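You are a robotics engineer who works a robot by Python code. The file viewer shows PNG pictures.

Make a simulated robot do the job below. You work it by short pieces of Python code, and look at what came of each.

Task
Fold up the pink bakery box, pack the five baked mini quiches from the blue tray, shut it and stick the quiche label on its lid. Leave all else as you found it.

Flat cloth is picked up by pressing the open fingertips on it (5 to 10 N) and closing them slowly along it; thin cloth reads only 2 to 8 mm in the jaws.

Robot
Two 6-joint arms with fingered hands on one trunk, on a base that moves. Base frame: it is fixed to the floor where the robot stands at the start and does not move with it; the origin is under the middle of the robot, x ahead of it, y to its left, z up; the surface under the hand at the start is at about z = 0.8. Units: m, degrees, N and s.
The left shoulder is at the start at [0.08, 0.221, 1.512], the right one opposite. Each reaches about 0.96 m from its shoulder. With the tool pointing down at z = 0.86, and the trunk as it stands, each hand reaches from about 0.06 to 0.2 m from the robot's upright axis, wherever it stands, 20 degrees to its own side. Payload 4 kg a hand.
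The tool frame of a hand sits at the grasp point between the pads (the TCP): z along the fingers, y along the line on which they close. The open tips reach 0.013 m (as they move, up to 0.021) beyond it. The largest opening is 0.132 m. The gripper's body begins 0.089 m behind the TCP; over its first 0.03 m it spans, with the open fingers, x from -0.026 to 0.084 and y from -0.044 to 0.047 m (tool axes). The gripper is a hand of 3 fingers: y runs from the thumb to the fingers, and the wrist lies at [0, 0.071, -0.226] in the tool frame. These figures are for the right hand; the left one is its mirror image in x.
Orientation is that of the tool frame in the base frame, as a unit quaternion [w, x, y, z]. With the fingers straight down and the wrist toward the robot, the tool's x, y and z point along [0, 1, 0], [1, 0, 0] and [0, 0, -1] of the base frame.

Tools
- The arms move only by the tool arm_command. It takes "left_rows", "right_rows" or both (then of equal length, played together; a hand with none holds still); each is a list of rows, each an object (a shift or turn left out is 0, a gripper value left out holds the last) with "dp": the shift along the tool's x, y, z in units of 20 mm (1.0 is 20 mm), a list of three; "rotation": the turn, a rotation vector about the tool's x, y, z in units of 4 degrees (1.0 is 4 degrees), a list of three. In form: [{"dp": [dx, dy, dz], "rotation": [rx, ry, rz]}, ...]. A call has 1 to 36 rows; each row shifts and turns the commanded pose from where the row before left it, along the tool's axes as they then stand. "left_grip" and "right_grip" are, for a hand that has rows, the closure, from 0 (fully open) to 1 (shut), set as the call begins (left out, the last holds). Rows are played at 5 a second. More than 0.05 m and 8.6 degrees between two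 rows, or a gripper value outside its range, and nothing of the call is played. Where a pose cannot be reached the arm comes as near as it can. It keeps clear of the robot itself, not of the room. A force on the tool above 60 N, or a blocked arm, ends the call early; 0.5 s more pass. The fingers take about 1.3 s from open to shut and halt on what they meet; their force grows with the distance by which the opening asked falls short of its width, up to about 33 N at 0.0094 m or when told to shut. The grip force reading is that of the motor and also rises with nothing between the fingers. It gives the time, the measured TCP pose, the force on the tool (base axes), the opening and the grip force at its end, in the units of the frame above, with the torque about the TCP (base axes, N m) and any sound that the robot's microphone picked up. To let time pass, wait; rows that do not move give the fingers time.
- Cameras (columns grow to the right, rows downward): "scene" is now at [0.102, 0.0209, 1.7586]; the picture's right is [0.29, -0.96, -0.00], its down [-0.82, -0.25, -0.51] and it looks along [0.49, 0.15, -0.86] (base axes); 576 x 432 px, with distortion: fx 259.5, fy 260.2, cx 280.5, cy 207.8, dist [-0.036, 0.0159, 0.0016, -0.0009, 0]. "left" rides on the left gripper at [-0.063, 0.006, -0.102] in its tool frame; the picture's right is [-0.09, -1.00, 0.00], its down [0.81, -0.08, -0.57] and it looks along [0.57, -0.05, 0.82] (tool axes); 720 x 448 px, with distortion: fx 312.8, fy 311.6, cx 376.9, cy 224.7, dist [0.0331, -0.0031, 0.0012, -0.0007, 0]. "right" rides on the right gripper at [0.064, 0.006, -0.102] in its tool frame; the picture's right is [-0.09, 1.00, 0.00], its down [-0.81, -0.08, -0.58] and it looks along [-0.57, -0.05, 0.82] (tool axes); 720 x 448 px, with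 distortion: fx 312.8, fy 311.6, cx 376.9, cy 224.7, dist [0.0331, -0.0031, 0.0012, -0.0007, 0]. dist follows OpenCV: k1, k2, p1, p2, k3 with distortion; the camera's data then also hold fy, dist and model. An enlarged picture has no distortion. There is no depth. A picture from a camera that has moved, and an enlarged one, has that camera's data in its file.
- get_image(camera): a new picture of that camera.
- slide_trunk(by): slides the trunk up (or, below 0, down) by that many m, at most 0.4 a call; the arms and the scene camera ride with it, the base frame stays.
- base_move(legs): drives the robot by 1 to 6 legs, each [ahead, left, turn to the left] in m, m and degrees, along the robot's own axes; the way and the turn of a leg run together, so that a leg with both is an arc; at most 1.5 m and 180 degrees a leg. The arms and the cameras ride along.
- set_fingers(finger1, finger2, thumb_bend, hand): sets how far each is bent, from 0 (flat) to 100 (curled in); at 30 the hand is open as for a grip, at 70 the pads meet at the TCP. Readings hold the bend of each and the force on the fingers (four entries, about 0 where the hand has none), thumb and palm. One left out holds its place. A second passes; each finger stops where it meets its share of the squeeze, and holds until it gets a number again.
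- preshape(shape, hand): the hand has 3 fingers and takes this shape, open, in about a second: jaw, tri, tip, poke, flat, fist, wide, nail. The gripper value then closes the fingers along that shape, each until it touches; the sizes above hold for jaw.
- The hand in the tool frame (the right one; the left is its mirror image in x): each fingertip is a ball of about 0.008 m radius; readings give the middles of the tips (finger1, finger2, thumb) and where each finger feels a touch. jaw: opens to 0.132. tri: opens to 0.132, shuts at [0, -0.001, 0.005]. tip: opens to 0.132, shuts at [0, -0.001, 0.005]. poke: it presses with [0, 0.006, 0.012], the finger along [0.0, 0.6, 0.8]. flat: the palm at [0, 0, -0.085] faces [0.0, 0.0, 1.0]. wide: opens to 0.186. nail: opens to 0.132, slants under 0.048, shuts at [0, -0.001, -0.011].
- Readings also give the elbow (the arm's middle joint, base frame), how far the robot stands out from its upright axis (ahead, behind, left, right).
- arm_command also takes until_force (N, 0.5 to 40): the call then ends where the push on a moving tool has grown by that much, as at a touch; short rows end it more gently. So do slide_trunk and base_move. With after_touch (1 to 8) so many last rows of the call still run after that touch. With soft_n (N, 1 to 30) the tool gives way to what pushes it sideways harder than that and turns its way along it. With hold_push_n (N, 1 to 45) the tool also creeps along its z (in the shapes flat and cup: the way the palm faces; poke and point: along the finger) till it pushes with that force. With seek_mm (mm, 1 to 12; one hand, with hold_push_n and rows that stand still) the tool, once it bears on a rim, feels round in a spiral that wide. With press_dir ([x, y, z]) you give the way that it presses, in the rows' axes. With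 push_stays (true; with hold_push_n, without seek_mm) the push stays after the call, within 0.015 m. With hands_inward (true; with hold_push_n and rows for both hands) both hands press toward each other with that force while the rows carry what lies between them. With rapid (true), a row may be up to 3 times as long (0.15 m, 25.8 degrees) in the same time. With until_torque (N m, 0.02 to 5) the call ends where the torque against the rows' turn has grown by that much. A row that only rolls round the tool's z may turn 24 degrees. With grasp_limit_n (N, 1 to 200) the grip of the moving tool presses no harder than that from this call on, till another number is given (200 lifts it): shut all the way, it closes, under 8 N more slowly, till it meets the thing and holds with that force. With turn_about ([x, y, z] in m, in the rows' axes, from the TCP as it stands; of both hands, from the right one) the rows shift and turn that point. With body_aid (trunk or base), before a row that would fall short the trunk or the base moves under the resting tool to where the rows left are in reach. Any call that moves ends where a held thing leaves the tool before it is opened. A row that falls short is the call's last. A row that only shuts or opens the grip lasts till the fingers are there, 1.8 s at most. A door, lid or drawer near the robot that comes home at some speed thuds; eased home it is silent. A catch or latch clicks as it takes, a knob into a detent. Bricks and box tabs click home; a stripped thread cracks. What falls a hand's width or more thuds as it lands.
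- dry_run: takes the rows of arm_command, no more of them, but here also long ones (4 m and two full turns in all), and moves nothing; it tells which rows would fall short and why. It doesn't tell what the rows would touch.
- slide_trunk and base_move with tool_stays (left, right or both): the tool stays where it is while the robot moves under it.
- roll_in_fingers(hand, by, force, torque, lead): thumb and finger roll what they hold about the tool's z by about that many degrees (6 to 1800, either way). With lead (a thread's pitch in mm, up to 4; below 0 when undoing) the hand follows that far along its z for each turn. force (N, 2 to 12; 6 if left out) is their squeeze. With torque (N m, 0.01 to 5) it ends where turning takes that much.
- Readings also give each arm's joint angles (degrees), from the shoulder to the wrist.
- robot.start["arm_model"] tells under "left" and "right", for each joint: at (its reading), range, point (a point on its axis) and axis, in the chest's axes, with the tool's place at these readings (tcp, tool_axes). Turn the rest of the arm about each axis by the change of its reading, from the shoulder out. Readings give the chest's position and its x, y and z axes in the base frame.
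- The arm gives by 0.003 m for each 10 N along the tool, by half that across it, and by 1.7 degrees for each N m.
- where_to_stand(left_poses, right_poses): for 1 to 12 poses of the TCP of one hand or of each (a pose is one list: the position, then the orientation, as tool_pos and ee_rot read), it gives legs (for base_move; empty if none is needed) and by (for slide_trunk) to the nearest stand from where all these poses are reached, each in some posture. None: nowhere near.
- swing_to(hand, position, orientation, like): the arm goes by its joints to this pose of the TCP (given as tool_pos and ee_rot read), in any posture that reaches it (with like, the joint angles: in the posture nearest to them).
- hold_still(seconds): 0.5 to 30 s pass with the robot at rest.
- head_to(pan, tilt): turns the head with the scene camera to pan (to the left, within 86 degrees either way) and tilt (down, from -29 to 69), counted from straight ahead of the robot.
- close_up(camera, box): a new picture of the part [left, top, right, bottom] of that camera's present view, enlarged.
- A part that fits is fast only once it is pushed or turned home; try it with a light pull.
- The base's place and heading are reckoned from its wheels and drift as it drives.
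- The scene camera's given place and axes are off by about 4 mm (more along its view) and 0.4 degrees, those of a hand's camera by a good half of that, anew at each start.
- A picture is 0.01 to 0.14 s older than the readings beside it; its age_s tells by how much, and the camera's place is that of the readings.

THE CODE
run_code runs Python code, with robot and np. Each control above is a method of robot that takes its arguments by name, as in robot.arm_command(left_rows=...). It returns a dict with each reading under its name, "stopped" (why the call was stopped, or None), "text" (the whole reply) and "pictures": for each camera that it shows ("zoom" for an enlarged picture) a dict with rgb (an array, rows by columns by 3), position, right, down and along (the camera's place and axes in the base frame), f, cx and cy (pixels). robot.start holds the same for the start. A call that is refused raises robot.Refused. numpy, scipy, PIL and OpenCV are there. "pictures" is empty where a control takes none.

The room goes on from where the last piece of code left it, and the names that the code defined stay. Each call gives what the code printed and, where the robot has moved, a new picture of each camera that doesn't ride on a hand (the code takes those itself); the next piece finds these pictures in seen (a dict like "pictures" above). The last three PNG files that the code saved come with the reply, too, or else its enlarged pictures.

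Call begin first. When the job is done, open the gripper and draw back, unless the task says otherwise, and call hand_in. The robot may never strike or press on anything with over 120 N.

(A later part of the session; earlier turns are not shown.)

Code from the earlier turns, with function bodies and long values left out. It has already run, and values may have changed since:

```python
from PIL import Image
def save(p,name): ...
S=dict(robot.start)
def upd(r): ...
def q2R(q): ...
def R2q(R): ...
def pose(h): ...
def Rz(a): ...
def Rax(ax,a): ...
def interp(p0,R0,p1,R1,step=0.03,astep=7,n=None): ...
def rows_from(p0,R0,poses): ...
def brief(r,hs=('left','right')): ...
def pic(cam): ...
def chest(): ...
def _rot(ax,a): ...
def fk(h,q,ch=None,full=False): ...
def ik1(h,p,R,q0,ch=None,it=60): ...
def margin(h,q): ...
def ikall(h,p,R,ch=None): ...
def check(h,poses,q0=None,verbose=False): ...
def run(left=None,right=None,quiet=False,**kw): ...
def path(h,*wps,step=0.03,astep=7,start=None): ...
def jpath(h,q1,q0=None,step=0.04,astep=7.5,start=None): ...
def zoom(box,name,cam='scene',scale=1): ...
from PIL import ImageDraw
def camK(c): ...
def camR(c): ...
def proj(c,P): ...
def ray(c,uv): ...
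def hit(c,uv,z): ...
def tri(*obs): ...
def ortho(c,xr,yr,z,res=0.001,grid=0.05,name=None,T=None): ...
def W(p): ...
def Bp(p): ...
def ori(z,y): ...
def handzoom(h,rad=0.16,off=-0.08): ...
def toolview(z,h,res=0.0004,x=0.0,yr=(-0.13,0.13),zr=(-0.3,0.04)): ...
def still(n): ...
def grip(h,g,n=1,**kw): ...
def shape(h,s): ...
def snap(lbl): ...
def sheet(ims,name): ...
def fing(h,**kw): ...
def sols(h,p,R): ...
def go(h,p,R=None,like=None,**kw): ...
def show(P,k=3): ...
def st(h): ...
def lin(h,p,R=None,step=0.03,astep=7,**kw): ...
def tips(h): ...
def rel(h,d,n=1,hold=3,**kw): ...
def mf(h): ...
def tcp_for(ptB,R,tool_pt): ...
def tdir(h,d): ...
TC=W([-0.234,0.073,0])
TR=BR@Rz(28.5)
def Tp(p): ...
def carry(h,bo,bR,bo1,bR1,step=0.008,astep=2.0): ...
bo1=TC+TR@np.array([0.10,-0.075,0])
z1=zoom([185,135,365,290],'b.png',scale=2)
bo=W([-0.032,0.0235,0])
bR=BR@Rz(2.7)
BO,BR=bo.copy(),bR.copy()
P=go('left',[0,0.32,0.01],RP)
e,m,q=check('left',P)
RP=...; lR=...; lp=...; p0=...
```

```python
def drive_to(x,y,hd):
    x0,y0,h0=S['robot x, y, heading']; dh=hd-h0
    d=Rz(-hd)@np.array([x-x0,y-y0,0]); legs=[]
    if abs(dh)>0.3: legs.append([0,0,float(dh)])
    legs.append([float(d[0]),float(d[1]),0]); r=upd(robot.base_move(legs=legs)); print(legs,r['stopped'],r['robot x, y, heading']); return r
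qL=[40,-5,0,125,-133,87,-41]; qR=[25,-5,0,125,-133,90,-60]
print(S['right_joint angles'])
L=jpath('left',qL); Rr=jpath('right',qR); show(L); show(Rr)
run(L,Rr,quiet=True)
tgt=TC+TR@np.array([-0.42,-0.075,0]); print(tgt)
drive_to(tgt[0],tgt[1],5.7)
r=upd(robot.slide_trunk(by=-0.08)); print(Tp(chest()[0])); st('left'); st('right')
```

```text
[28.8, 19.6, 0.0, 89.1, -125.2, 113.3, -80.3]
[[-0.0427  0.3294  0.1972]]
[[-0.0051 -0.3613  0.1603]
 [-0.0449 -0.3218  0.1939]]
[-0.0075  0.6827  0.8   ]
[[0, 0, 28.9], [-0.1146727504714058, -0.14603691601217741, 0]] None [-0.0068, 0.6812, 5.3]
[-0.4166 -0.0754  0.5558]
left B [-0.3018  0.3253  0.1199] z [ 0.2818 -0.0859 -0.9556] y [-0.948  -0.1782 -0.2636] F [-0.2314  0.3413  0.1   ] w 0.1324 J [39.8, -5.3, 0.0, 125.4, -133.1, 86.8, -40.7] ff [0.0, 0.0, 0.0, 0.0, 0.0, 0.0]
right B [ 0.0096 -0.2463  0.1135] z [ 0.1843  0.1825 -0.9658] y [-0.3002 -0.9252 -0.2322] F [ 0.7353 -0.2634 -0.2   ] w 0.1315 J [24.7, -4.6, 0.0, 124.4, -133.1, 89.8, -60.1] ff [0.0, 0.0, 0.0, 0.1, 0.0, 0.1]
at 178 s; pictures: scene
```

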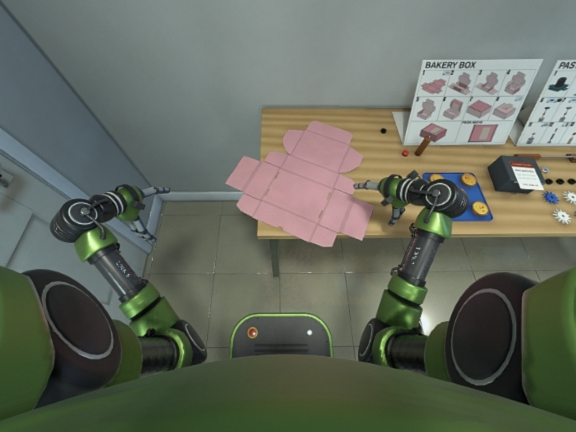

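```python
A_=0.077; V_=0.109; H_=0.074
def panels(a=None):
    a=a or {}; g=lambda k:a.get(k,0)
    def hinge(T,pt,ax,ang):
        R=Rax(ax,ang) if ang else np.eye(3); M=np.eye(4); M[:3,:3]=R; pt=np.array([pt[0],pt[1],0.001]); M[:3,3]=pt-R@pt; return T@M
    I=np.eye(4); out={}
    def add(n,T,poly): out[n]=(T,np.array([(T@np.array([x,y,0.001,1]))[:3] for x,y in poly]))
    add('base',I,[(-A_,-V_),(-A_,V_),(A_,V_),(A_,-V_)])
    F=hinge(I,(-A_,0),(0,1,0),g('f')); add('f',F,[(-A_,-.1055),(-A_,.1055),(-.151,.1055),(-.151,-.1055)])
    K=hinge(I,(A_,0),(0,-1,0),g('b')); add('b',K,[(A_,-.1055),(A_,.1055),(.151,.1055),(.151,-.1055)])
    Ld=hinge(K,(.151,0),(0,-1,0),g('lid')); add('lid',Ld,[(.151,-.097),(.151,.097),(.300,.097),(.300,-.097)])
    Tk=hinge(Ld,(.300,0),(0,-1,0),g('tuck')); add('tuck',Tk,[(.3,-.093),(.3,.093),(.35,.093),(.363,.087),(.368,.073),(.368,-.073),(.363,-.087),(.35,-.093)])
    for s,n in((1,'L'),(-1,'R')):
        add('ef'+n,hinge(F,(0,s*.105),(s,0,0),g('ef'+n)),[(-.081,s*.105),(-.081,s*.178),(-.132,s*.178),(-.145,s*.152),(-.148,s*.105)])
        add('eb'+n,hinge(K,(0,s*.105),(s,0,0),g('eb'+n)),[(.081,s*.105),(.081,s*.178),(.132,s*.178),(.145,s*.152),(.148,s*.105)])
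        O=hinge(I,(0,s*V_),(s,0,0),g('o'+n)); add('o'+n,O,[(-.078,s*V_),(.078,s*V_),(.078,s*.183),(-.078,s*.183)])
        St=hinge(O,(0,s*.183),(s,0,0),g('i'+n)/2); add('s'+n,St,[(-.0745,s*.183),(.0745,s*.183),(.0745,s*.189),(-.0745,s*.189)])
        add('i'+n,hinge(St,(0,s*.189),(s,0,0),g('i'+n)/2),[(-.0745,s*.189),(.0745,s*.189),(.0715,s*.260),(-.0715,s*.260)])
        add('d'+n,hinge(Ld,(0,s*.097),(s,0,0),g('d'+n)),[(.152,s*.097),(.156,s*.113),(.175,s*.135),(.216,s*.162),(.271,s*.162),(.294,s*.097)])
        for u in(-.041,.041): add(f'slot{n}{u}',I,[(u-.016,s*.100),(u+.016,s*.100),(u+.016,s*.105),(u-.016,s*.105)])
    return out
def overlay(c,a,name,scale=2,only=None,extra=None):
    I=Image.fromarray(c['rgb']); I=I.resize((int(I.width*scale),int(I.height*scale)),Image.LANCZOS); D=ImageDraw.Draw(I,'RGBA')
    for n,(T,poly) in panels(a).items():
        if only and n not in only: continue
        pts=np.vstack([np.linspace(poly[i],poly[(i+1)%len(poly)],8) for i in range(len(poly))])
        uv=(proj(c,pts@BR.T+BO)+0.5)*scale
        if np.isnan(uv).any(): continue
        D.line([tuple(x) for x in uv],fill=(0,255,0,170),width=1)
    for p in (extra or []):
        u,v=(proj(c,W(p))+0.5)*scale; D.ellipse([u-3,v-3,u+3,v+3],outline=(255,255,0,255))
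    I.save(name)
def boxzoom(ctr=(0.05,0,0.03),rad=0.3,cam='scene'):
    c=pic(cam); P=W(ctr); uv=proj(c,P); s=c['f']*rad/np.linalg.norm(P-c['position'])
    hh,ww=c['rgb'].shape[:2]; k=ww/hh
    return robot.close_up(camera=cam,box=[int(max(0,uv[0]-s*k)),int(max(0,uv[1]-s)),int(min(ww,uv[0]+s*k)),int(min(hh,uv[1]+s))])['pictures']['zoom']
z=boxzoom((0.08,0,0),0.29); overlay(z,{},'a.png')
ortho(z,(-0.1,0.62),(-0.5,0.2),0.0,res=0.0007,grid=0.05,name='b.png',T=(TC,TR))
```

```text
at 178 s; pictures: a.png, b.png
```

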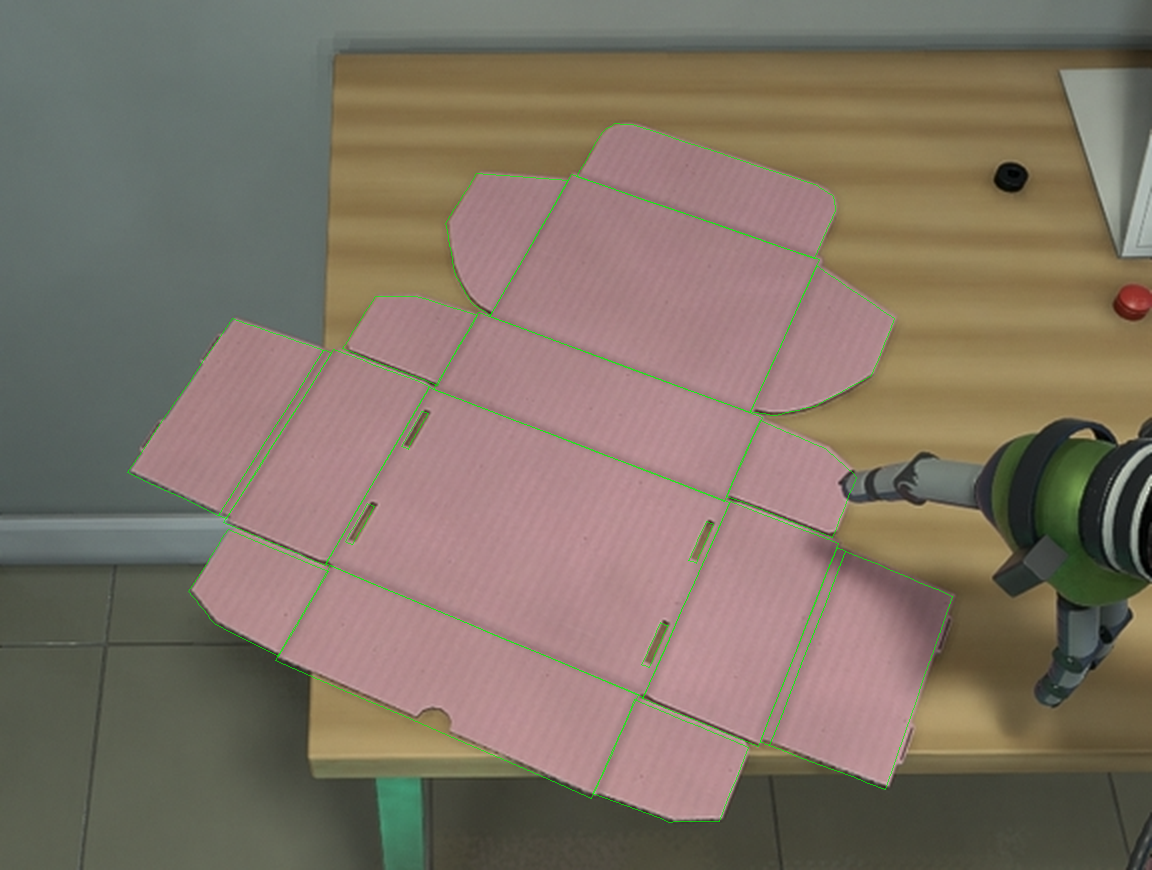

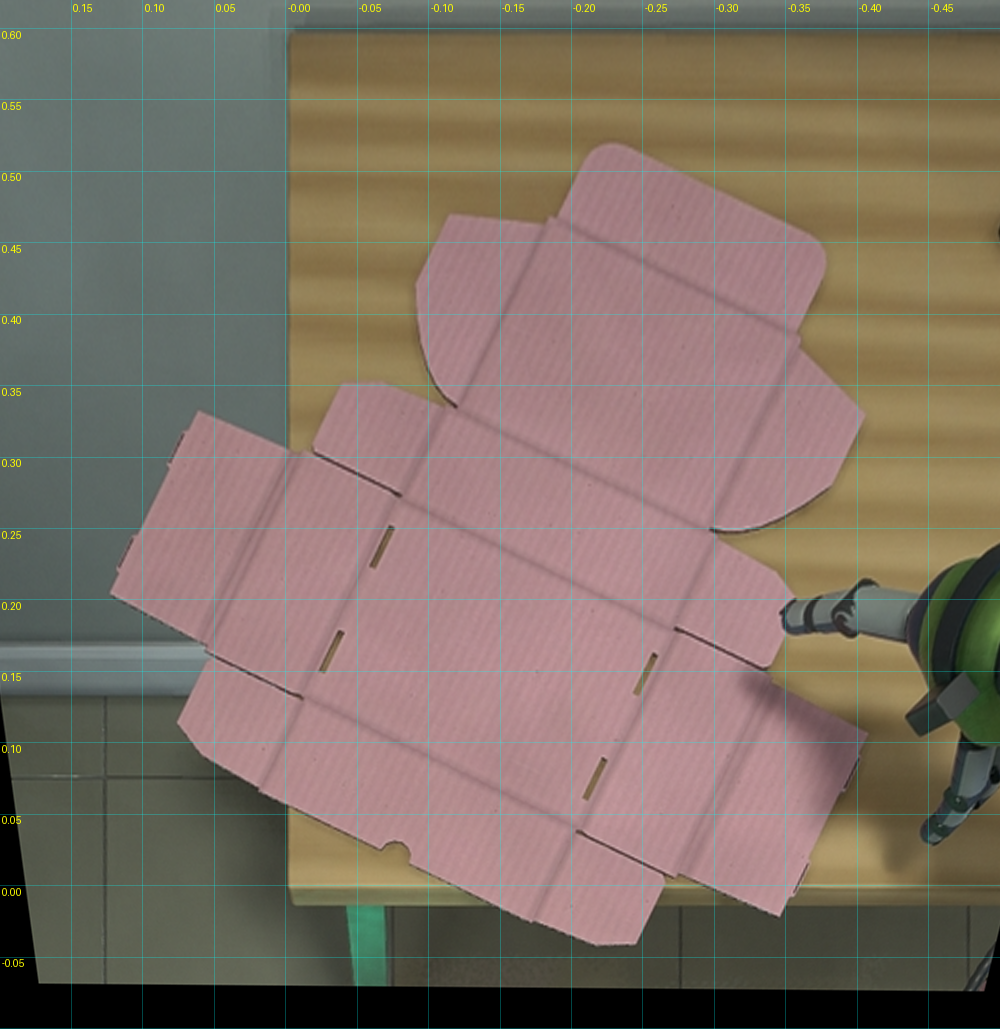

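```python
for yaw in (20,30,40,50):
    zz=[np.sin(np.radians(yaw)),-np.cos(np.radians(yaw)),0]
    RP=ori(zz,[0,0,1]); p0=W([-0.045,0.235,0.0015]); lp=bR.T@(p0-bo); lR=bR.T@RP
    print(yaw,sols('left',[-0.045,0.235,0.002],RP),'end',[np.round(s).astype(int).tolist() for s in ikall('left',bo1+TR@lp,TR@lR)])
yaw=40; zz=np.array([np.sin(np.radians(yaw)),-np.cos(np.radians(yaw)),0]); RP=ori(zz,[0,0,1])
pg=np.array([-0.045,0.235,0.001])
P=go('left',pg-zz*0.07,RP); print(np.array([Tp(p) for p,R in P])); print(check('left',P))
```

```text
20 [] end [[36, 4, 0, 73, 48, -93, -110], [36, 4, 0, 73, -132, 93, 70]]
30 [] end [[37, -2, 0, 80, 50, -87, -104], [37, -2, 0, 80, -130, 87, 76]]
40 [[19, 35, 0, 26, 52, -75, -115], [19, 35, 0, 26, -128, 75, 65]] end [[37, -8, 0, 86, 51, -80, -97], [37, -8, 0, 86, -129, 80, 83]]
50 [[19, 23, 0, 47, 53, -73, -102], [19, 23, 0, 47, -127, 73, 78]] end [[36, -14, 0, 91, 52, -71, -91], [36, -14, 0, 91, -128, 71, 89]]
Traceback (most recent call last):
  File "code35", line 8, in <module>
    P=go('left',pg-zz*0.07,RP); print(np.array([Tp(p) for p,R in P])); print(check('left',P))
  File "code19", line 8, in go
    q=min(ss,key=lambda s:np.abs(s-ref).sum())
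ValueError: min() iterable argument is empty
at 178 s; pictures: none, as the robot has not moved
```

```python
yaw=55; zz=np.array([np.sin(np.radians(yaw)),-np.cos(np.radians(yaw)),0]); RP=ori(zz,[0,0,1])
pg=np.array([-0.05,0.238,0.001])
P=go('left',pg-zz*0.06,RP); print(np.array([Tp(p) for p,R in P])[::2]); print(check('left',P))
r=run(left=P,left_grip=0.5); st('left')
save(pic('left'),'a.png')
```

```text
[[0.028  0.2745 0.1087]
 [0.0371 0.2544 0.0904]
 [0.0474 0.2345 0.077 ]
 [0.0594 0.2158 0.0673]
 [0.0735 0.199  0.0604]
 [0.0896 0.1846 0.0546]
 [0.1076 0.1728 0.0488]
 [0.1269 0.1636 0.0415]
 [0.1466 0.1568 0.0316]
 [0.1658 0.1519 0.0183]
 [0.1832 0.1485 0.001 ]]
(np.float64(4.394736274765011e-06), np.float64(25.644831085742382), array([  26.3868,   16.6242,    0.    ,   56.2351, -128.2397,   76.7603,   78.7623]))
t=182.9 stopped=None
  left: p=[0.5721 0.9646 0.8002] q=[0.676 0.673 0.213 0.212] F=[-0.4, -0.7, -0.3] T=[0.01, 0.0, -0.02] w=0.0653 g=0.1 J=[26.6, 15.8, 0.0, 57.6, -128.1, 77.1, 79.0]
left B [-0.0975  0.2726  0.0002] z [ 0.8199 -0.5725  0.0036] y [-0.0015  0.0042  1.    ] F [-0.1351 -0.7948 -0.3   ] w 0.0653 J [26.6, 15.8, 0.0, 57.6, -128.1, 77.1, 79.0] ff [0.0, 0.0, 0.0, 0.0, 0.1, 0.0]
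at 183 s; pictures: scene, a.png
```

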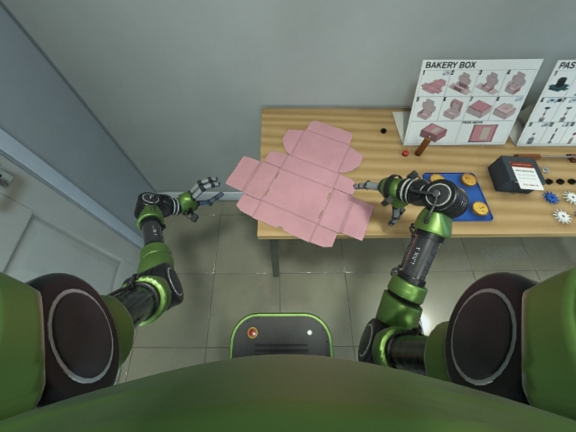

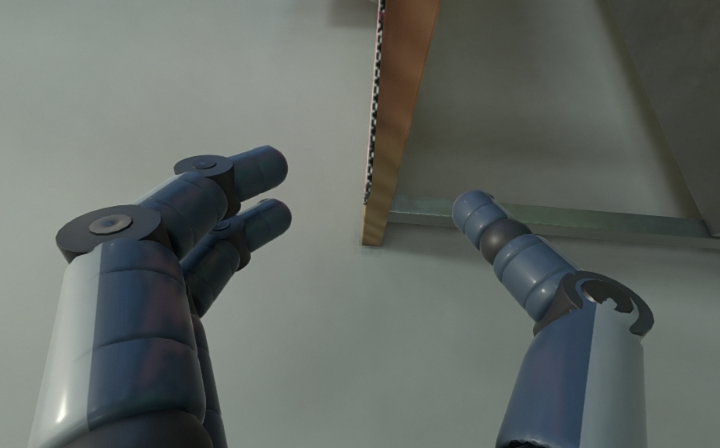

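```python
lin('left',pg+zz*0.004,RP,step=0.015)
r=grip('left',0.85); r=grip('left',1.0,grasp_limit_n=20); st('left'); print(S['left_grip_force'],S['left_fingertips'])
save(pic('left'),'a.png')
P=carry('left',bo,bR,bo1,TR,step=0.005,astep=1.2); print(len(P),check('left',P))
r=run(left=P); st('left')
BO,BR=bo1.copy(),TR.copy()
z=boxzoom((0.08,0,0),0.29); overlay(z,{},'b.png')
```

```text
left B [-0.0498  0.2347  0.    ] z [ 0.8199 -0.5725 -0.0063] y [ 0.0032 -0.0065  1.    ] F [ 0.4536 -0.3664  0.4   ] w 0.0001 J [18.7, 16.5, 0.0, 57.2, -127.7, 71.0, 83.9] ff [10.4, 9.2, 0.1, 0.1, 19.0, 0.0]
20.0 [[-0.012, 0.0084, 0.0057], [0.0113, 0.0068, 0.0046], [-0.0006, -0.0072, 0.0034]]
22 (np.float64(1.6078629296561996e-06), np.float64(34.96520958959269), array([  35.6037,  -17.1344,    0.    ,   94.2453, -128.7323,   66.5522,   92.7108]))
t=192.6 stopped=None
  left: p=[0.4393 0.9647 0.7998] q=[0.608 0.613 0.358 0.355] F=[0.5, 0.1, 0.4] T=[-0.03, -0.02, 0.0] w=0.0001 g=20.4 J=[35.7, -17.1, 0.0, 94.4, -128.7, 66.8, 92.7]
left B [-0.2223  0.227  -0.0002] z [ 0.9867 -0.1622 -0.0082] y [ 0.0082 -0.0012  1.    ] F [0.4352 0.2657 0.4   ] w 0.0001 J [35.7, -17.1, 0.0, 94.4, -128.7, 66.8, 92.7] ff [9.5, 9.6, 0.0, 0.0, 19.1, 0.1]
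at 193 s; pictures: scene, a.png, b.png
```

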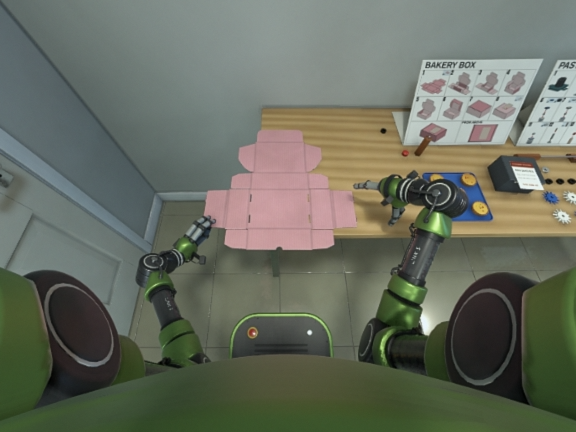

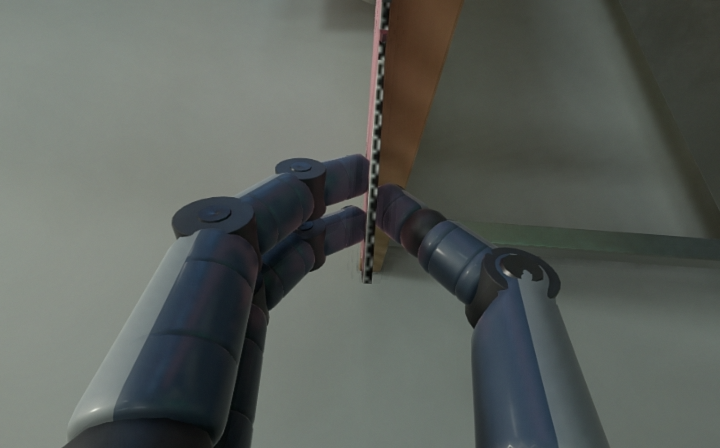

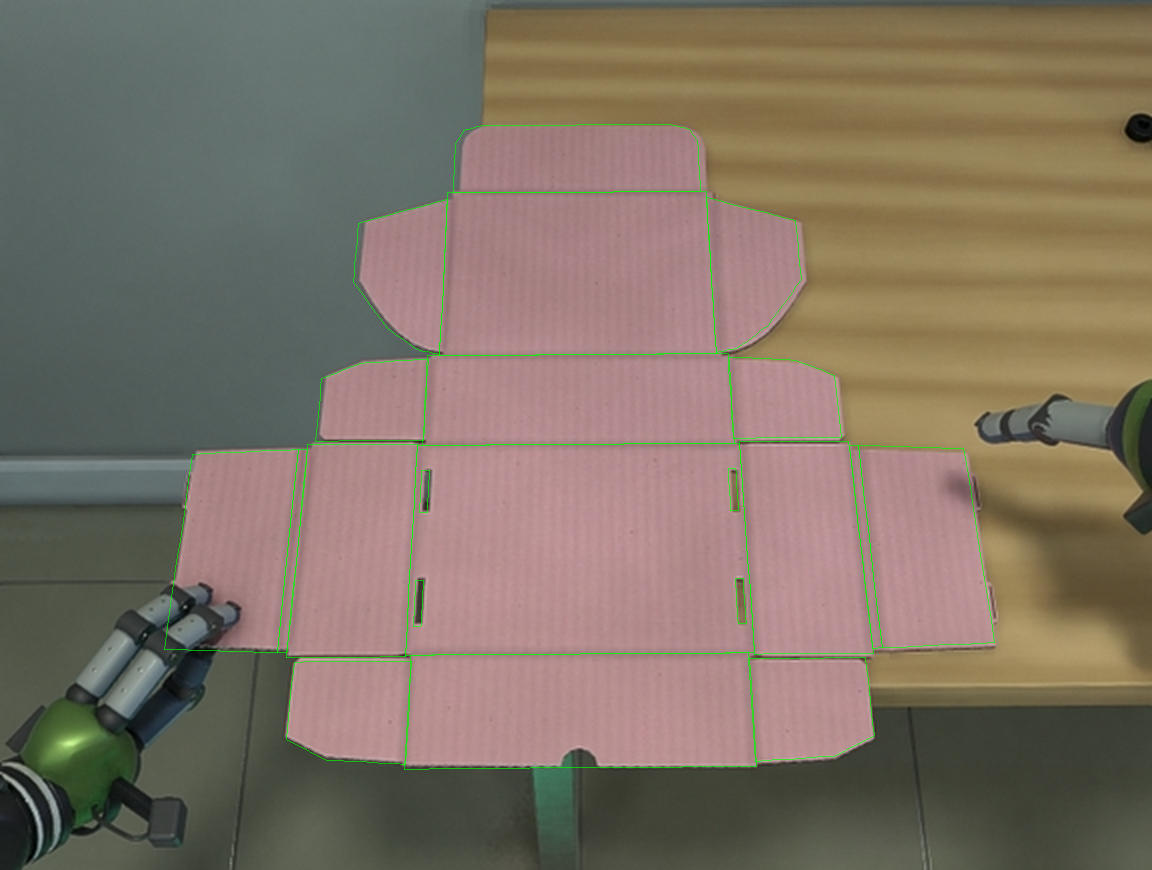

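```python
RV=ori([0,0,-1],[0,-1,0])
P=go('right',[0.01,-0.02,0.05],RV); print(check('right',P)); run(right=P,right_grip=0.5,quiet=True)
lin('right',[0.01,-0.02,0.024],RV)
r=lin('right',[0.01,-0.02,0.005],RV,step=0.002,until_force=4.0)
r=upd(robot.arm_command(right_rows=still(7),hold_push_n=14)); st('right')
grip('left',0.4)
p,R=pose('left'); lin('left',Bp(p-R[:,2]*0.07),R,left_grip=0.0); st('left')
shape('left','flat'); print(S['left_fingertips'])
RF=ori([0.75,-0.66,-0.0],[0,0,1]); PT=np.array([0.012,0.023,0.015])
def front_pt(th,r=0.055,v=0.03,off=0.010):
    t=np.radians(th); return np.array([-A_-r*np.cos(t)-off*np.sin(t),v,0.001+r*np.sin(t)-off*np.cos(t)])
print((BR.T@RF)[:,0])
for th in (-20,0,45,90,120): print(th,sols('left',tcp_for(front_pt(th),RF,PT),RF))
```

```text
(np.float64(1.1211138431747876e-05), np.float64(20.888762626798666), array([ -16.5447,   15.1543,    0.    ,   93.0728, -141.7666,   94.1112,  -66.0542]))
right B [ 0.009  -0.0214  0.0172] z [ 0.0039 -0.0022 -1.    ] y [ 0.0005 -1.      0.0022] F [-3.0448 -0.2991 14.9   ] w 0.0655 J [-16.6, 13.7, 0.0, 89.9, -142.1, 90.2, -69.2] ff [4.2, 6.5, 0.1, 0.0, 5.0, 0.1]
left B [-0.105   0.279   0.0008] z [ 0.8185 -0.5745 -0.0075] y [ 0.0055 -0.0052  1.    ] F [-0.9152 -1.1146 -0.5   ] w 0.1309 J [52.2, -19.1, 0.0, 96.1, -129.4, 79.1, 82.0] ff [0.0, 0.0, 0.1, 0.1, 0.1, 0.0]
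[[-0.0125, 0.0238, 0.0162], [0.0129, 0.0241, 0.0161], [0.0007, 0.0208, 0.0024]]
[0.6606 0.7507 0.    ]
-20 [[-17, -30, 0, 92, 52, -24, -65], [-17, -30, 0, 92, -128, 24, 115]]
0 [[-18, -32, 0, 97, 47, -25, -60], [-18, -32, 0, 97, -133, 25, 120]]
45 [[-16, -34, 0, 105, 39, -30, -51], [-16, -34, 0, 106, -141, 30, 129]]
90 [[-13, -30, 0, 108, 37, -37, -49], [-13, -30, 0, 108, -143, 37, 131]]
120 [[-11, -26, 0, 105, 37, -40, -50], [-11, -26, 0, 105, -143, 40, 130]]
at 204 s; pictures: scene
```

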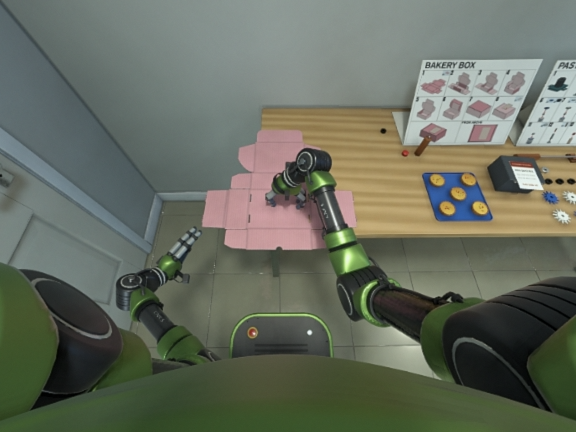

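```python
def at(pt,R,tp): return (W(tcp_for(pt,R,tp)),R)
P=path('left',(W([-0.2,0.25,-0.03]),RF),at([-0.19,0.08,-0.025],RF,PT),at([-0.135,0.03,-0.025],RF,PT)); print(check('left',P))
d=robot.dry_run(left_rows=rows_from(*pose('left'),P)); print(d['text'])
r=run(left=P,quiet=True); st('left')
def arc(h,f,ths,R,tp,hold=3,**kw):
    P=[at(f(t),R(t) if callable(R) else R,tp) for t in ths]
    p,R0=pose(h); P=interp(p,R0,*P[0],step=0.01,astep=4)+P[1:]
    e,m,q=check(h,P)
    if e>2e-3: raise Exception(f'unreachable {e} {m} {q}')
    r=run(**{h:P+[P[-1]]*hold},quiet=True,**kw)
    print(ths[-1],r['stopped'],'F',mf(h) if hold>1 and not r['stopped'] else BR.T@np.array(S[h+'_wrist_force']),'ff',S[h+'_finger forces'],r.get(h+'_touch'),r.get('sound'))
    return r
for a,b in((-10,5),(5,15),(15,30),(30,45)):
    arc('left',front_pt,np.linspace(a,b,4),RF,PT)
z=boxzoom((0.0,0,0),0.22); overlay(z,{'f':45},'a.png'); save(pic('left'),'b.png')
```

```text
(np.float64(1.9851496727762635e-05), np.float64(24.18268901173701), array([ -18.0532,  -31.0622,    0.    ,   93.2592, -128.9599,   22.6308,  116.0951]))
left hand would fall short: row 6, 7, 8, 9, 10, 11, 12, 13 (row 6: the arm would meet the robot's body; short by 0.004 m and 0.0 degrees; another posture of the arm reaches the last pose; with body_aid the robot looks for a place from which the rows are in reach)
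left fingertips at the last pose, as now bent (base frame): [[0.36, 0.728, 0.776], [0.374, 0.747, 0.775], [0.356, 0.746, 0.773]]
left B [-0.2065  0.1899 -0.0345] z [ 0.7529 -0.6581 -0.0013] y [ 0.0005 -0.0013  1.    ] F [-0.398   0.0397  0.1   ] w 0.0002 J [63.0, -31.0, 0.0, 96.2, -131.7, 84.0, 62.3] ff [0.1, 0.1, 0.1, 0.0, 0.1, 0.0]
5.0 None F [0.1313 0.208  0.05  ] ff [0.1, 0.0, 0.0, 0.0, 0.0, 0.0] None None
15.0 None F [0.1313 0.208  0.05  ] ff [0.0, 0.0, 0.0, 0.0, 0.0, 0.0] None None
30.0 None F [0.1313 0.208  0.05  ] ff [0.0, 0.0, 0.2, 0.0, 0.0, 0.0] None None
45.0 None F [0.1313 0.208  0.05  ] ff [0.0, 0.0, 0.0, 0.1, 0.0, 0.0] None None
at 207 s; pictures: scene, a.png, b.png
```

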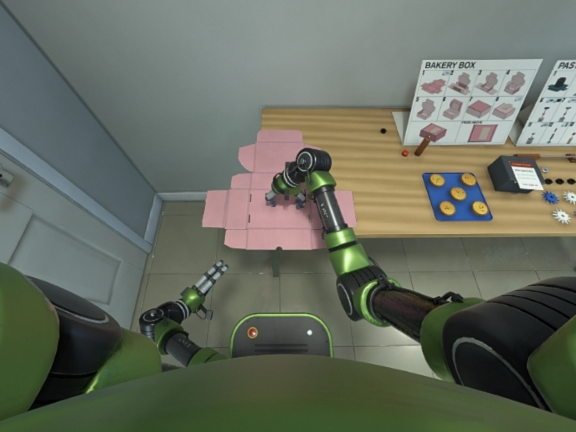

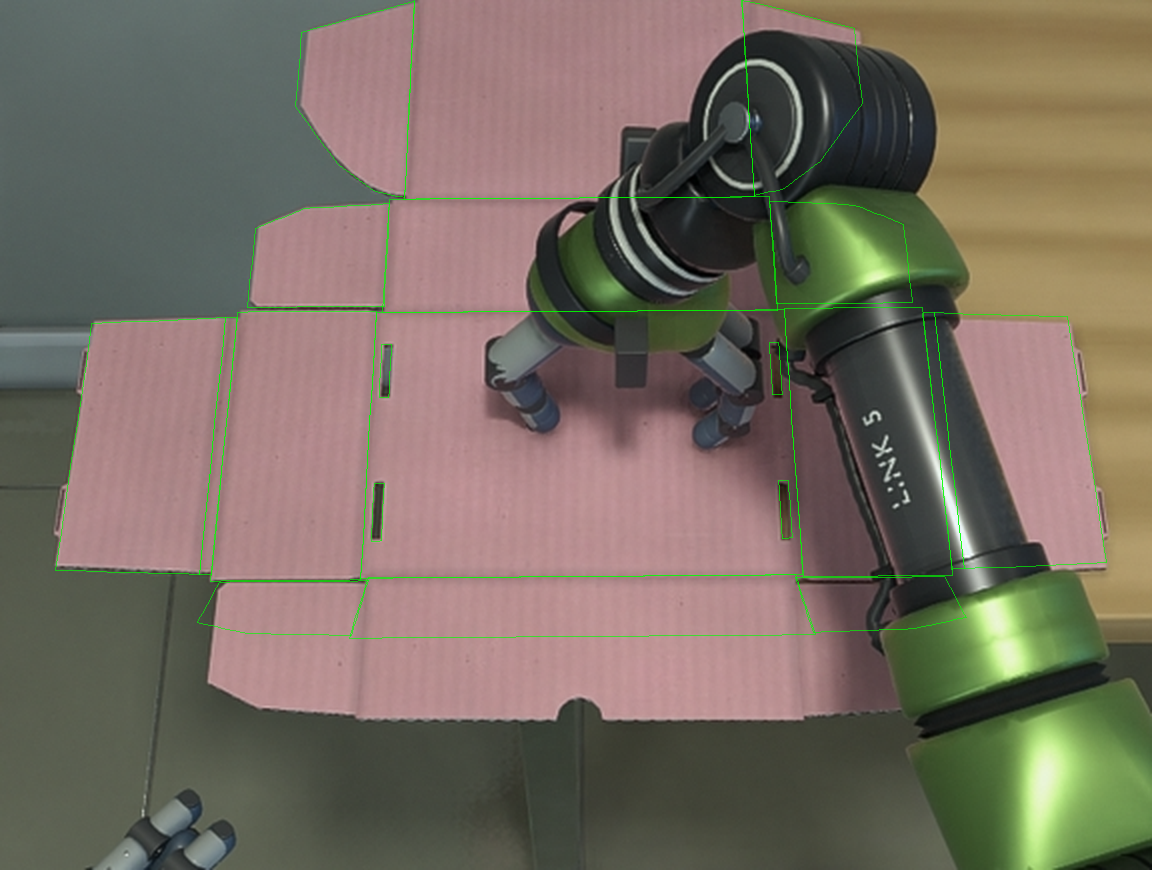

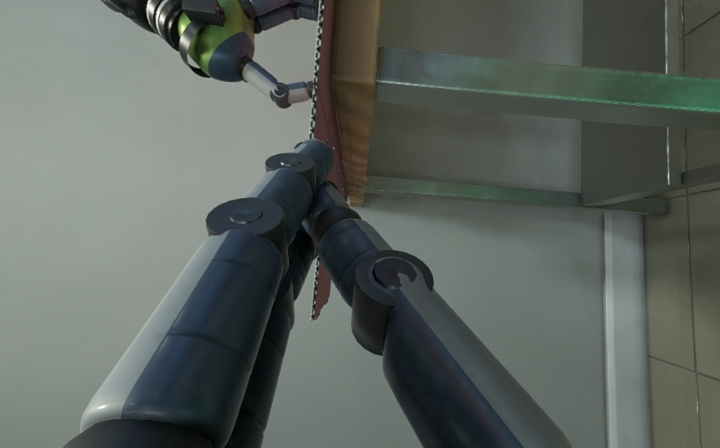

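```python
class Short(Exception): pass
def dry(rows):
    # merge to <=36 rows handled by caller
    d=robot.dry_run(**{h+'_rows':v for h,v in rows.items()})
    return d['text']
def run(left=None,right=None,quiet=False,nodry=False,**kw):
    n=max(len(left or []),len(right or []))
    rows={}; drows={}
    for h,ps in(('left',left),('right',right)):
        if ps is not None:
            ps=list(ps)+[ps[-1]]*(n-len(ps))
            rows[h]=rows_from(*pose(h),ps)
            k=int(np.ceil(n/36)); drows[h]=rows_from(*pose(h),ps[::-1][::k][::-1])
    if not nodry:
        t=dry(drows)
        if 'fall short' in t: raise Short(t)
    r=None
    for i in range(0,n,36):
        r=upd(robot.arm_command(**{h+'_rows':v[i:i+36] for h,v in rows.items()},**kw))
        for line in r['text'].split('\n'):
            if any(w in line for w in('sound','click','thud','crack','heard')): print('!!',line)
        if 'out of reach' in r['text']: raise Short([l for l in r['text'].split('\n') if 'out of reach' in l])
        if r['stopped']:
            if not any(k in kw for k in('until_force','until_torque')): raise Short(r['stopped'])
            break
    if not quiet: brief(r,list(rows))
    return r
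for zz in ([0.5,-0.87,0],[0.35,-0.94,0],[0.2,-0.98,0]):
    RF=ori(zz,[0,0,1])
    P=path('left',at([-0.18,0.16,-0.025],RF,PT),at([-0.135,0.04,-0.025],RF,PT))+[at(front_pt(t,v=0.04),RF,PT) for t in range(0,130,10)]
    print(zz,check('left',P)); print(dry({'left':rows_from(*pose('left'),P)}))
```

```text
[0.5, -0.87, 0] (np.float64(1.2854405428275947e-05), np.float64(27.394609514044788), array([   5.7218,  -17.8556,    0.    ,   99.501 , -130.3025,   66.0361,   99.8158]))
left hand would fall short: row 1, 2, 3, 4, 5, 6, 7, 8, 9, 10, 11, 12, 13, 14, 15, 16, 17, 18, 19, 20, 21 (row 1: the arm would meet the robot's body; short by 0.009 m and 6.0 degrees; another posture of the arm reaches the last pose; with body_aid the robot looks for a place from which the rows are in reach)
left fingertips at the last pose, as now bent (base frame): [[0.429, 0.755, 0.852], [0.448, 0.769, 0.851], [0.43, 0.773, 0.849]]
[0.35, -0.94, 0] (np.float64(7.2426670395917284e-06), np.float64(22.2758956999391), array([   8.7403,  -12.3647,    0.    ,   94.9916, -129.5132,   76.1667,   92.2289]))
left hand would fall short: row 1, 2, 3, 4, 5, 6, 7, 8, 9, 10, 11, 12, 13, 14, 15, 16, 17, 18, 19, 20, 21, 22, 23 (row 1: the arm would meet the robot's body; short by 0.005 m and 5.0 degrees; another posture of the arm reaches the last pose; with body_aid the robot looks for a place from which the rows are in reach)
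left fingertips at the last pose, as now bent (base frame): [[0.427, 0.758, 0.852], [0.449, 0.769, 0.851], [0.432, 0.776, 0.849]]
[0.2, -0.98, 0] (np.float64(8.364483422469047e-06), np.float64(18.182564995611827), array([   9.9275,   -6.8434,    0.    ,   89.8617, -129.6859,   84.1285,   86.0699]))
left hand would fall short: row 1, 2, 3, 4, 5, 6, 7, 8, 9, 10, 11, 12, 13, 14, 15, 16, 17, 18, 19, 20, 21, 22, 23, 24 (row 1: the arm would meet the robot's body; short by 0.004 m and 5.0 degrees; another posture of the arm reaches the last pose; with body_aid the robot looks for a place from which the rows are in reach)
left fingertips at the last pose, as now bent (base frame): [[0.425, 0.762, 0.853], [0.448, 0.769, 0.852], [0.432, 0.779, 0.85]]
at 207 s; pictures: scene
```

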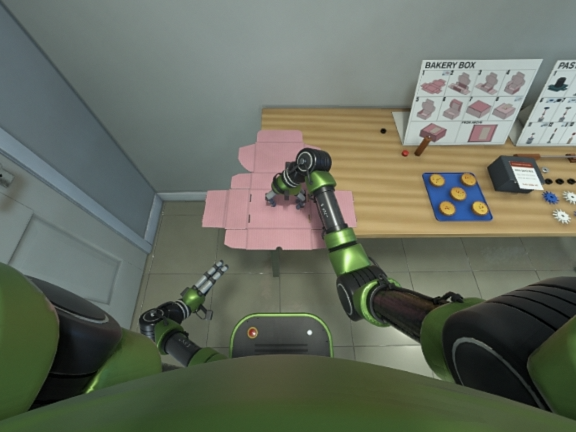

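```python
RF=ori([0.3,-0.95,0],[0,0,1])
P0=go('left',tcp_for([-0.185,0.14,-0.025],RF,PT),RF); show(P0,1); print(check('left',P0))
P=P0+path('left',at([-0.135,0.04,-0.025],RF,PT),start=P0[-1])
print(dry({'left':rows_from(*pose('left'),P+[at(front_pt(t,v=0.04),RF,PT) for t in range(0,130,10)])}))
```

```text
[[-0.2057  0.1825 -0.0389]
 [-0.2049  0.1748 -0.0424]
 [-0.2038  0.167  -0.0452]
 [-0.2025  0.159  -0.047 ]
 [-0.201   0.1507 -0.048 ]]
(np.float64(4.861873515580929e-06), np.float64(23.07599708160697), array([  40.843 ,  -17.3605,    0.    ,   85.0396, -135.1997,   91.924 ,   58.6251]))
left hand would fall short: row 1, 2, 3, 4, 5, 6, 7, 8, 9, 10, 11, 12, 13, 14, 15, 16, 17, 18, 19, 20, 21, 22 (row 1: the arm would meet the robot's body; short by 0.009 m and 6.0 degrees; another posture of the arm reaches the last pose; with body_aid the robot looks for a place from which the rows are in reach)
left fingertips at the last pose, as now bent (base frame): [[0.427, 0.76, 0.852], [0.449, 0.769, 0.851], [0.432, 0.777, 0.849]]
at 207 s; pictures: scene
```

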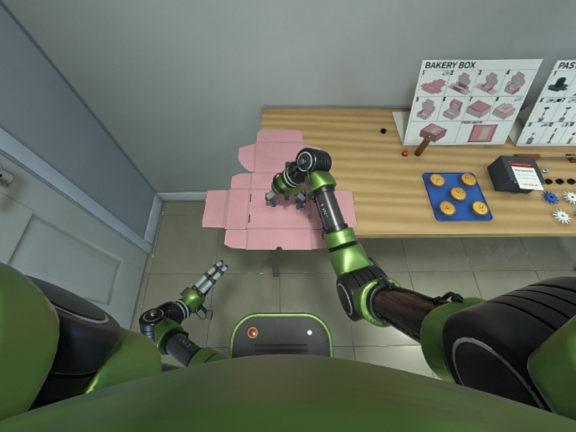

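```python
r=upd(robot.hold_still(seconds=0.5)); st('left'); print(Bp(S['left_elbow']),Bp(chest()[0]))
p,R=pose('left')
for d in ([0,0,0],[0,0.03,0],[0.03,0,0],[0.02,0.02,0],[0,0,0.03],[0,0,-0.03],[0,-0.02,0]):
    print(d,dry({'left':rows_from(p,R,[(p+BR@np.array(d),R)])}).split('\n')[0][:200])
```

```text
left B [-0.2064  0.1902 -0.0345] z [ 0.7521 -0.6591 -0.0031] y [ 0.0002 -0.0045  1.    ] F [ 0.5573 -0.4576 -0.9   ] w 0.0002 J [63.0, -30.9, 0.0, 96.2, -131.8, 84.0, 62.3] ff [0.0, 0.0, 0.1, 0.1, 0.0, 0.0]
[-0.5116  0.0775  0.2161] [-0.5189 -0.0005  0.5558]
[0, 0, 0] every row is in reach
[0, 0.03, 0] every row is in reach
[0.03, 0, 0] left hand would fall short: row 1 (row 1: the arm would meet the robot's body; short by 0.03 m and 0.0 degrees; the last pose is in reach with the trunk moved by 0.1 m; with body_aid the robot looks f
[0.02, 0.02, 0] every row is in reach
[0, 0, 0.03] left hand would fall short: row 1 (row 1: the arm would meet the robot's body; short by 0.029 m and 0.0 degrees; the last pose is in reach with the trunk moved by 0.05 m; with body_aid the robot looks
[0, 0, -0.03] every row is in reach
[0, -0.02, 0] left hand would fall short: row 1 (row 1: the arm would meet the robot's body; short by 0.02 m and 0.0 degrees; the last pose is in reach with the trunk moved by 0.1 m; with body_aid the robot looks f
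at 208 s; pictures: scene
```

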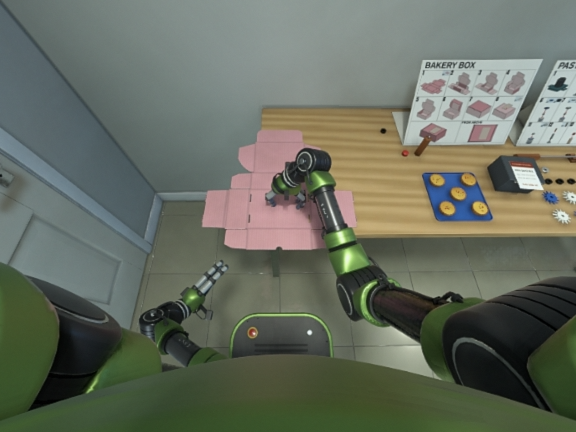

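```python
P=path('left',(W([-0.2,0.28,-0.04]),None),at([-0.185,0.25,-0.025],RF,PT),at([-0.175,0.14,-0.025],RF,PT),at([-0.135,0.04,-0.025],RF,PT))
print(len(P),dry({'left':rows_from(*pose('left'),P+[at(front_pt(t,v=0.04),RF,PT) for t in range(0,130,15)])}))
r=run(left=P,quiet=True); st('left')
fp=lambda t:front_pt(t,v=0.04)
for a,b in((-10,5),(5,15),(15,30),(30,45)):
    arc('left',fp,np.linspace(a,b,4),RF,PT)
z=boxzoom((0.0,0,0),0.22); overlay(z,{'f':45},'a.png'); save(pic('left'),'b.png')
```

```text
17 every row is in reach
left fingertips at the last pose, as now bent (base frame): [[0.426, 0.759, 0.852], [0.448, 0.768, 0.851], [0.432, 0.776, 0.849]]
left B [-0.1547  0.0516 -0.0522] z [ 0.299  -0.9542  0.0072] y [-0.0021  0.0069  1.    ] F [-0.3782  0.2387 -0.5   ] w 0.0002 J [12.6, -18.0, 0.0, 84.9, -126.2, 71.7, 74.9] ff [0.0, 0.0, 0.0, 0.0, 0.0, 0.0]
5.0 None F [-0.3313 -0.0976 -2.21  ] ff [0.1, 2.5, 0.0, 0.0, 0.0, 0.0] [None, [0.0139, 0.0369, -0.0451], None] None
15.0 None F [-0.8041  0.8038 -2.24  ] ff [0.1, 2.3, 0.0, 0.0, 0.1, 0.0] [None, [0.0144, 0.0333, -0.0381], None] None
30.0 None F [-0.4865 -0.1424 -4.09  ] ff [0.0, 3.9, 0.0, 0.0, 0.0, 0.1] [None, [0.0154, 0.0324, -0.038], None] None
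45.0 None F [-2.9912  0.7407 -3.03  ] ff [0.0, 3.1, 0.0, 0.0, 0.0, 0.0] [None, [0.0172, 0.0318, -0.0391], None] None
at 219 s; pictures: scene, a.png, b.png
```

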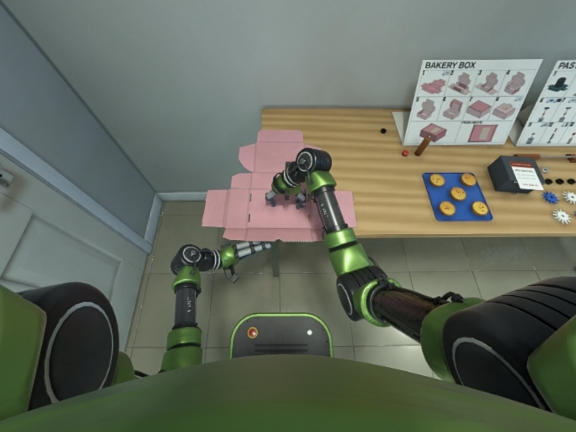

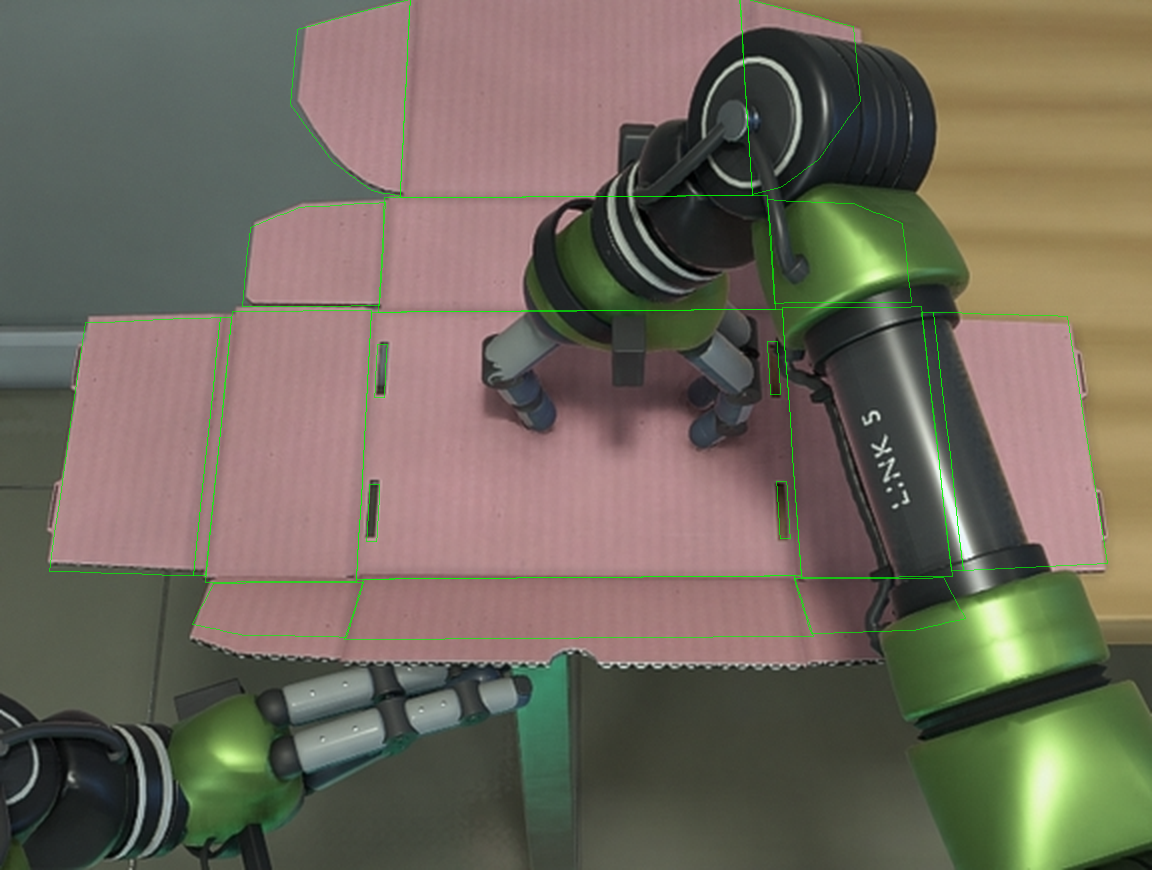

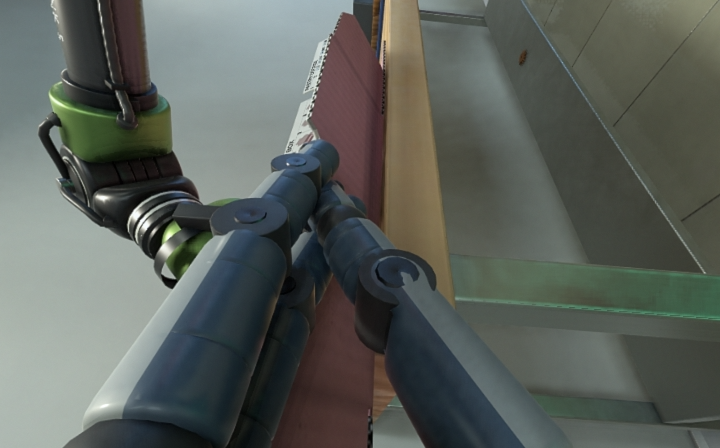

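```python
fp=lambda t:front_pt(t,v=float(np.interp(t,[45,70],[0.04,-0.025])))
for a,b in((45,60),(60,75),(75,90)):
    arc('left',fp,np.linspace(a,b,6),RF,PT); print('  right F',BR.T@np.array(S['right_wrist_force']),S['left_fingertips'])
z=boxzoom((0.0,0,0),0.22); overlay(z,{'f':90},'a.png'); save(pic('left'),'b.png')
```

```text
60.0 None F [-2.9535  1.2194 -4.33  ] ff [0.0, 10.8, 0.0, 0.0, 0.0, 0.0] [None, [0.0106, 0.0181, 0.008], None] None
  right F [ 0.1891 -0.1194 14.3   ] [[-0.0117, 0.0232, 0.016], [0.0123, 0.0115, 0.0152], [-0.0004, 0.0213, 0.0029]]
75.0 None F [-4.1755  1.6629 -3.04  ] ff [0.0, 10.7, 0.0, 0.0, 0.1, 0.1] [None, [0.0102, 0.016, 0.0122], None] None
  right F [ 0.7764 -1.2835 13.8   ] [[-0.0117, 0.0232, 0.016], [0.0123, 0.0115, 0.0152], [0.0007, 0.0216, 0.0014]]
90.0 None F [-4.0398 -0.3003 -1.33  ] ff [0.1, 9.3, 0.0, 0.1, 0.0, 0.0] [None, [0.0098, 0.0155, 0.0115], None] None
  right F [ 0.9355 -0.6964 13.1   ] [[-0.0117, 0.0232, 0.016], [0.0116, 0.0105, 0.014], [0.0007, 0.0216, 0.0014]]
at 227 s; pictures: scene, a.png, b.png
```

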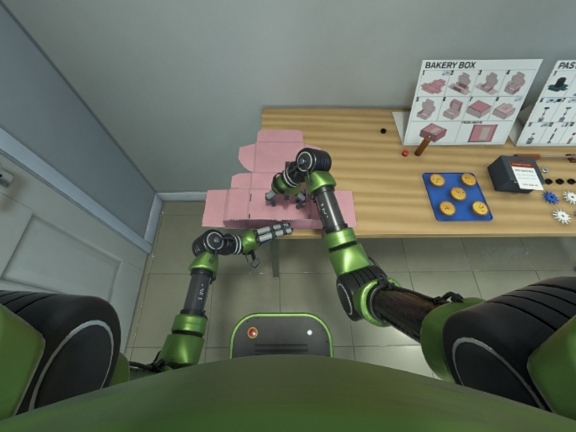

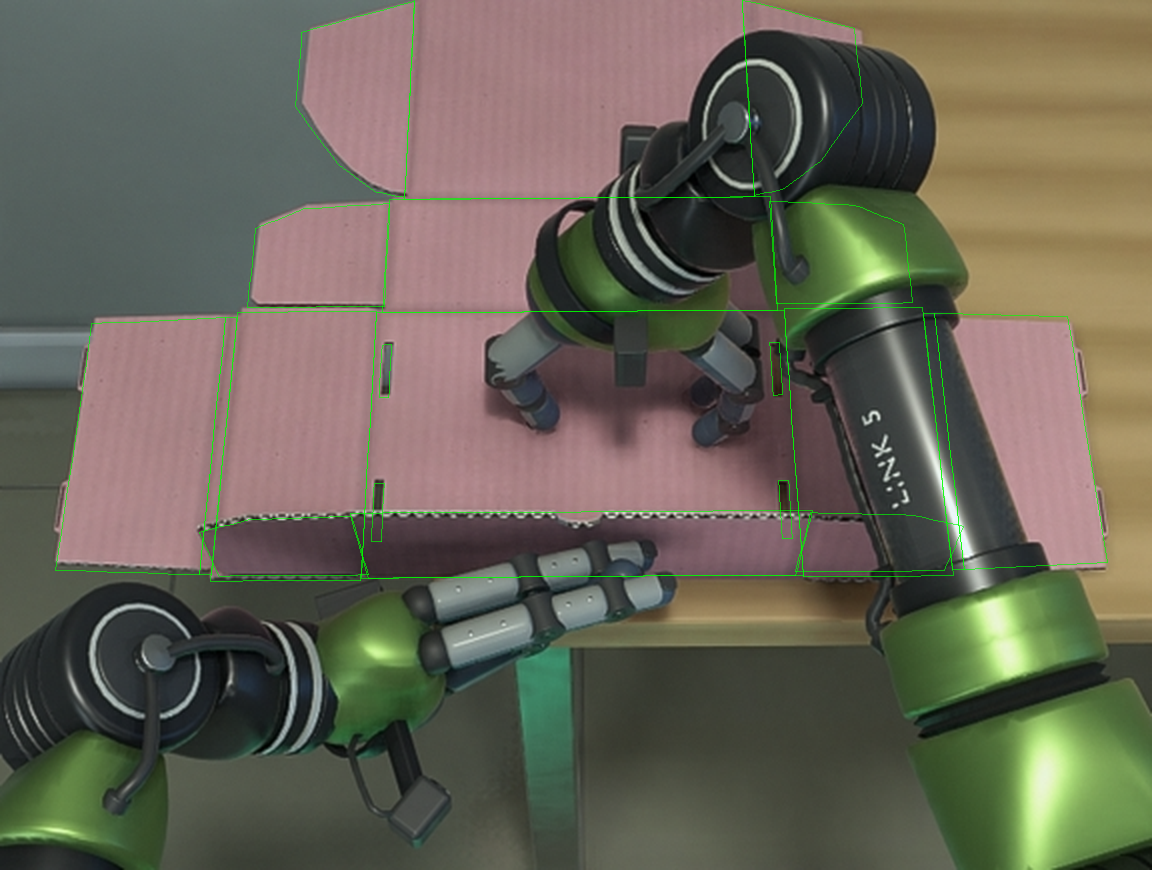

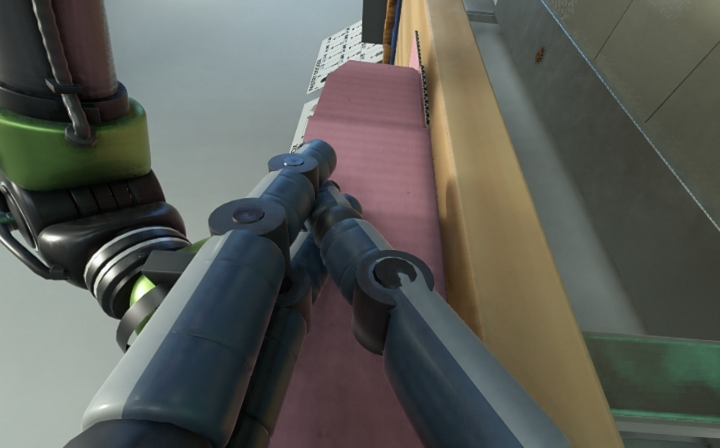

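```python
rel('left',[-0.045,0,0],n=6,hold=5); print(mf('left'))
def fitang(c,uv,key,panel,idx,base=None,rng=(-30,200),scale=2):
    uv=np.array(uv,float)/scale-0.5; best=[]
    for t in np.arange(rng[0],rng[1],0.5):
        a=dict(base or {}); a[key]=t
        P=panels(a)[panel][1][idx]; best.append((np.linalg.norm(proj(c,W(P))-uv),t))
    return min(best)
z=boxzoom((0.0,0,0),0.22); overlay(z,{'f':70},'a.png')
upd(robot.hold_still(seconds=5))
z2=boxzoom((0.0,0,0),0.22); overlay(z2,{'f':70},'b.png')
```

```text
[-0.1522 -0.216   0.35  ]
at 234 s; pictures: scene, a.png, b.png
```

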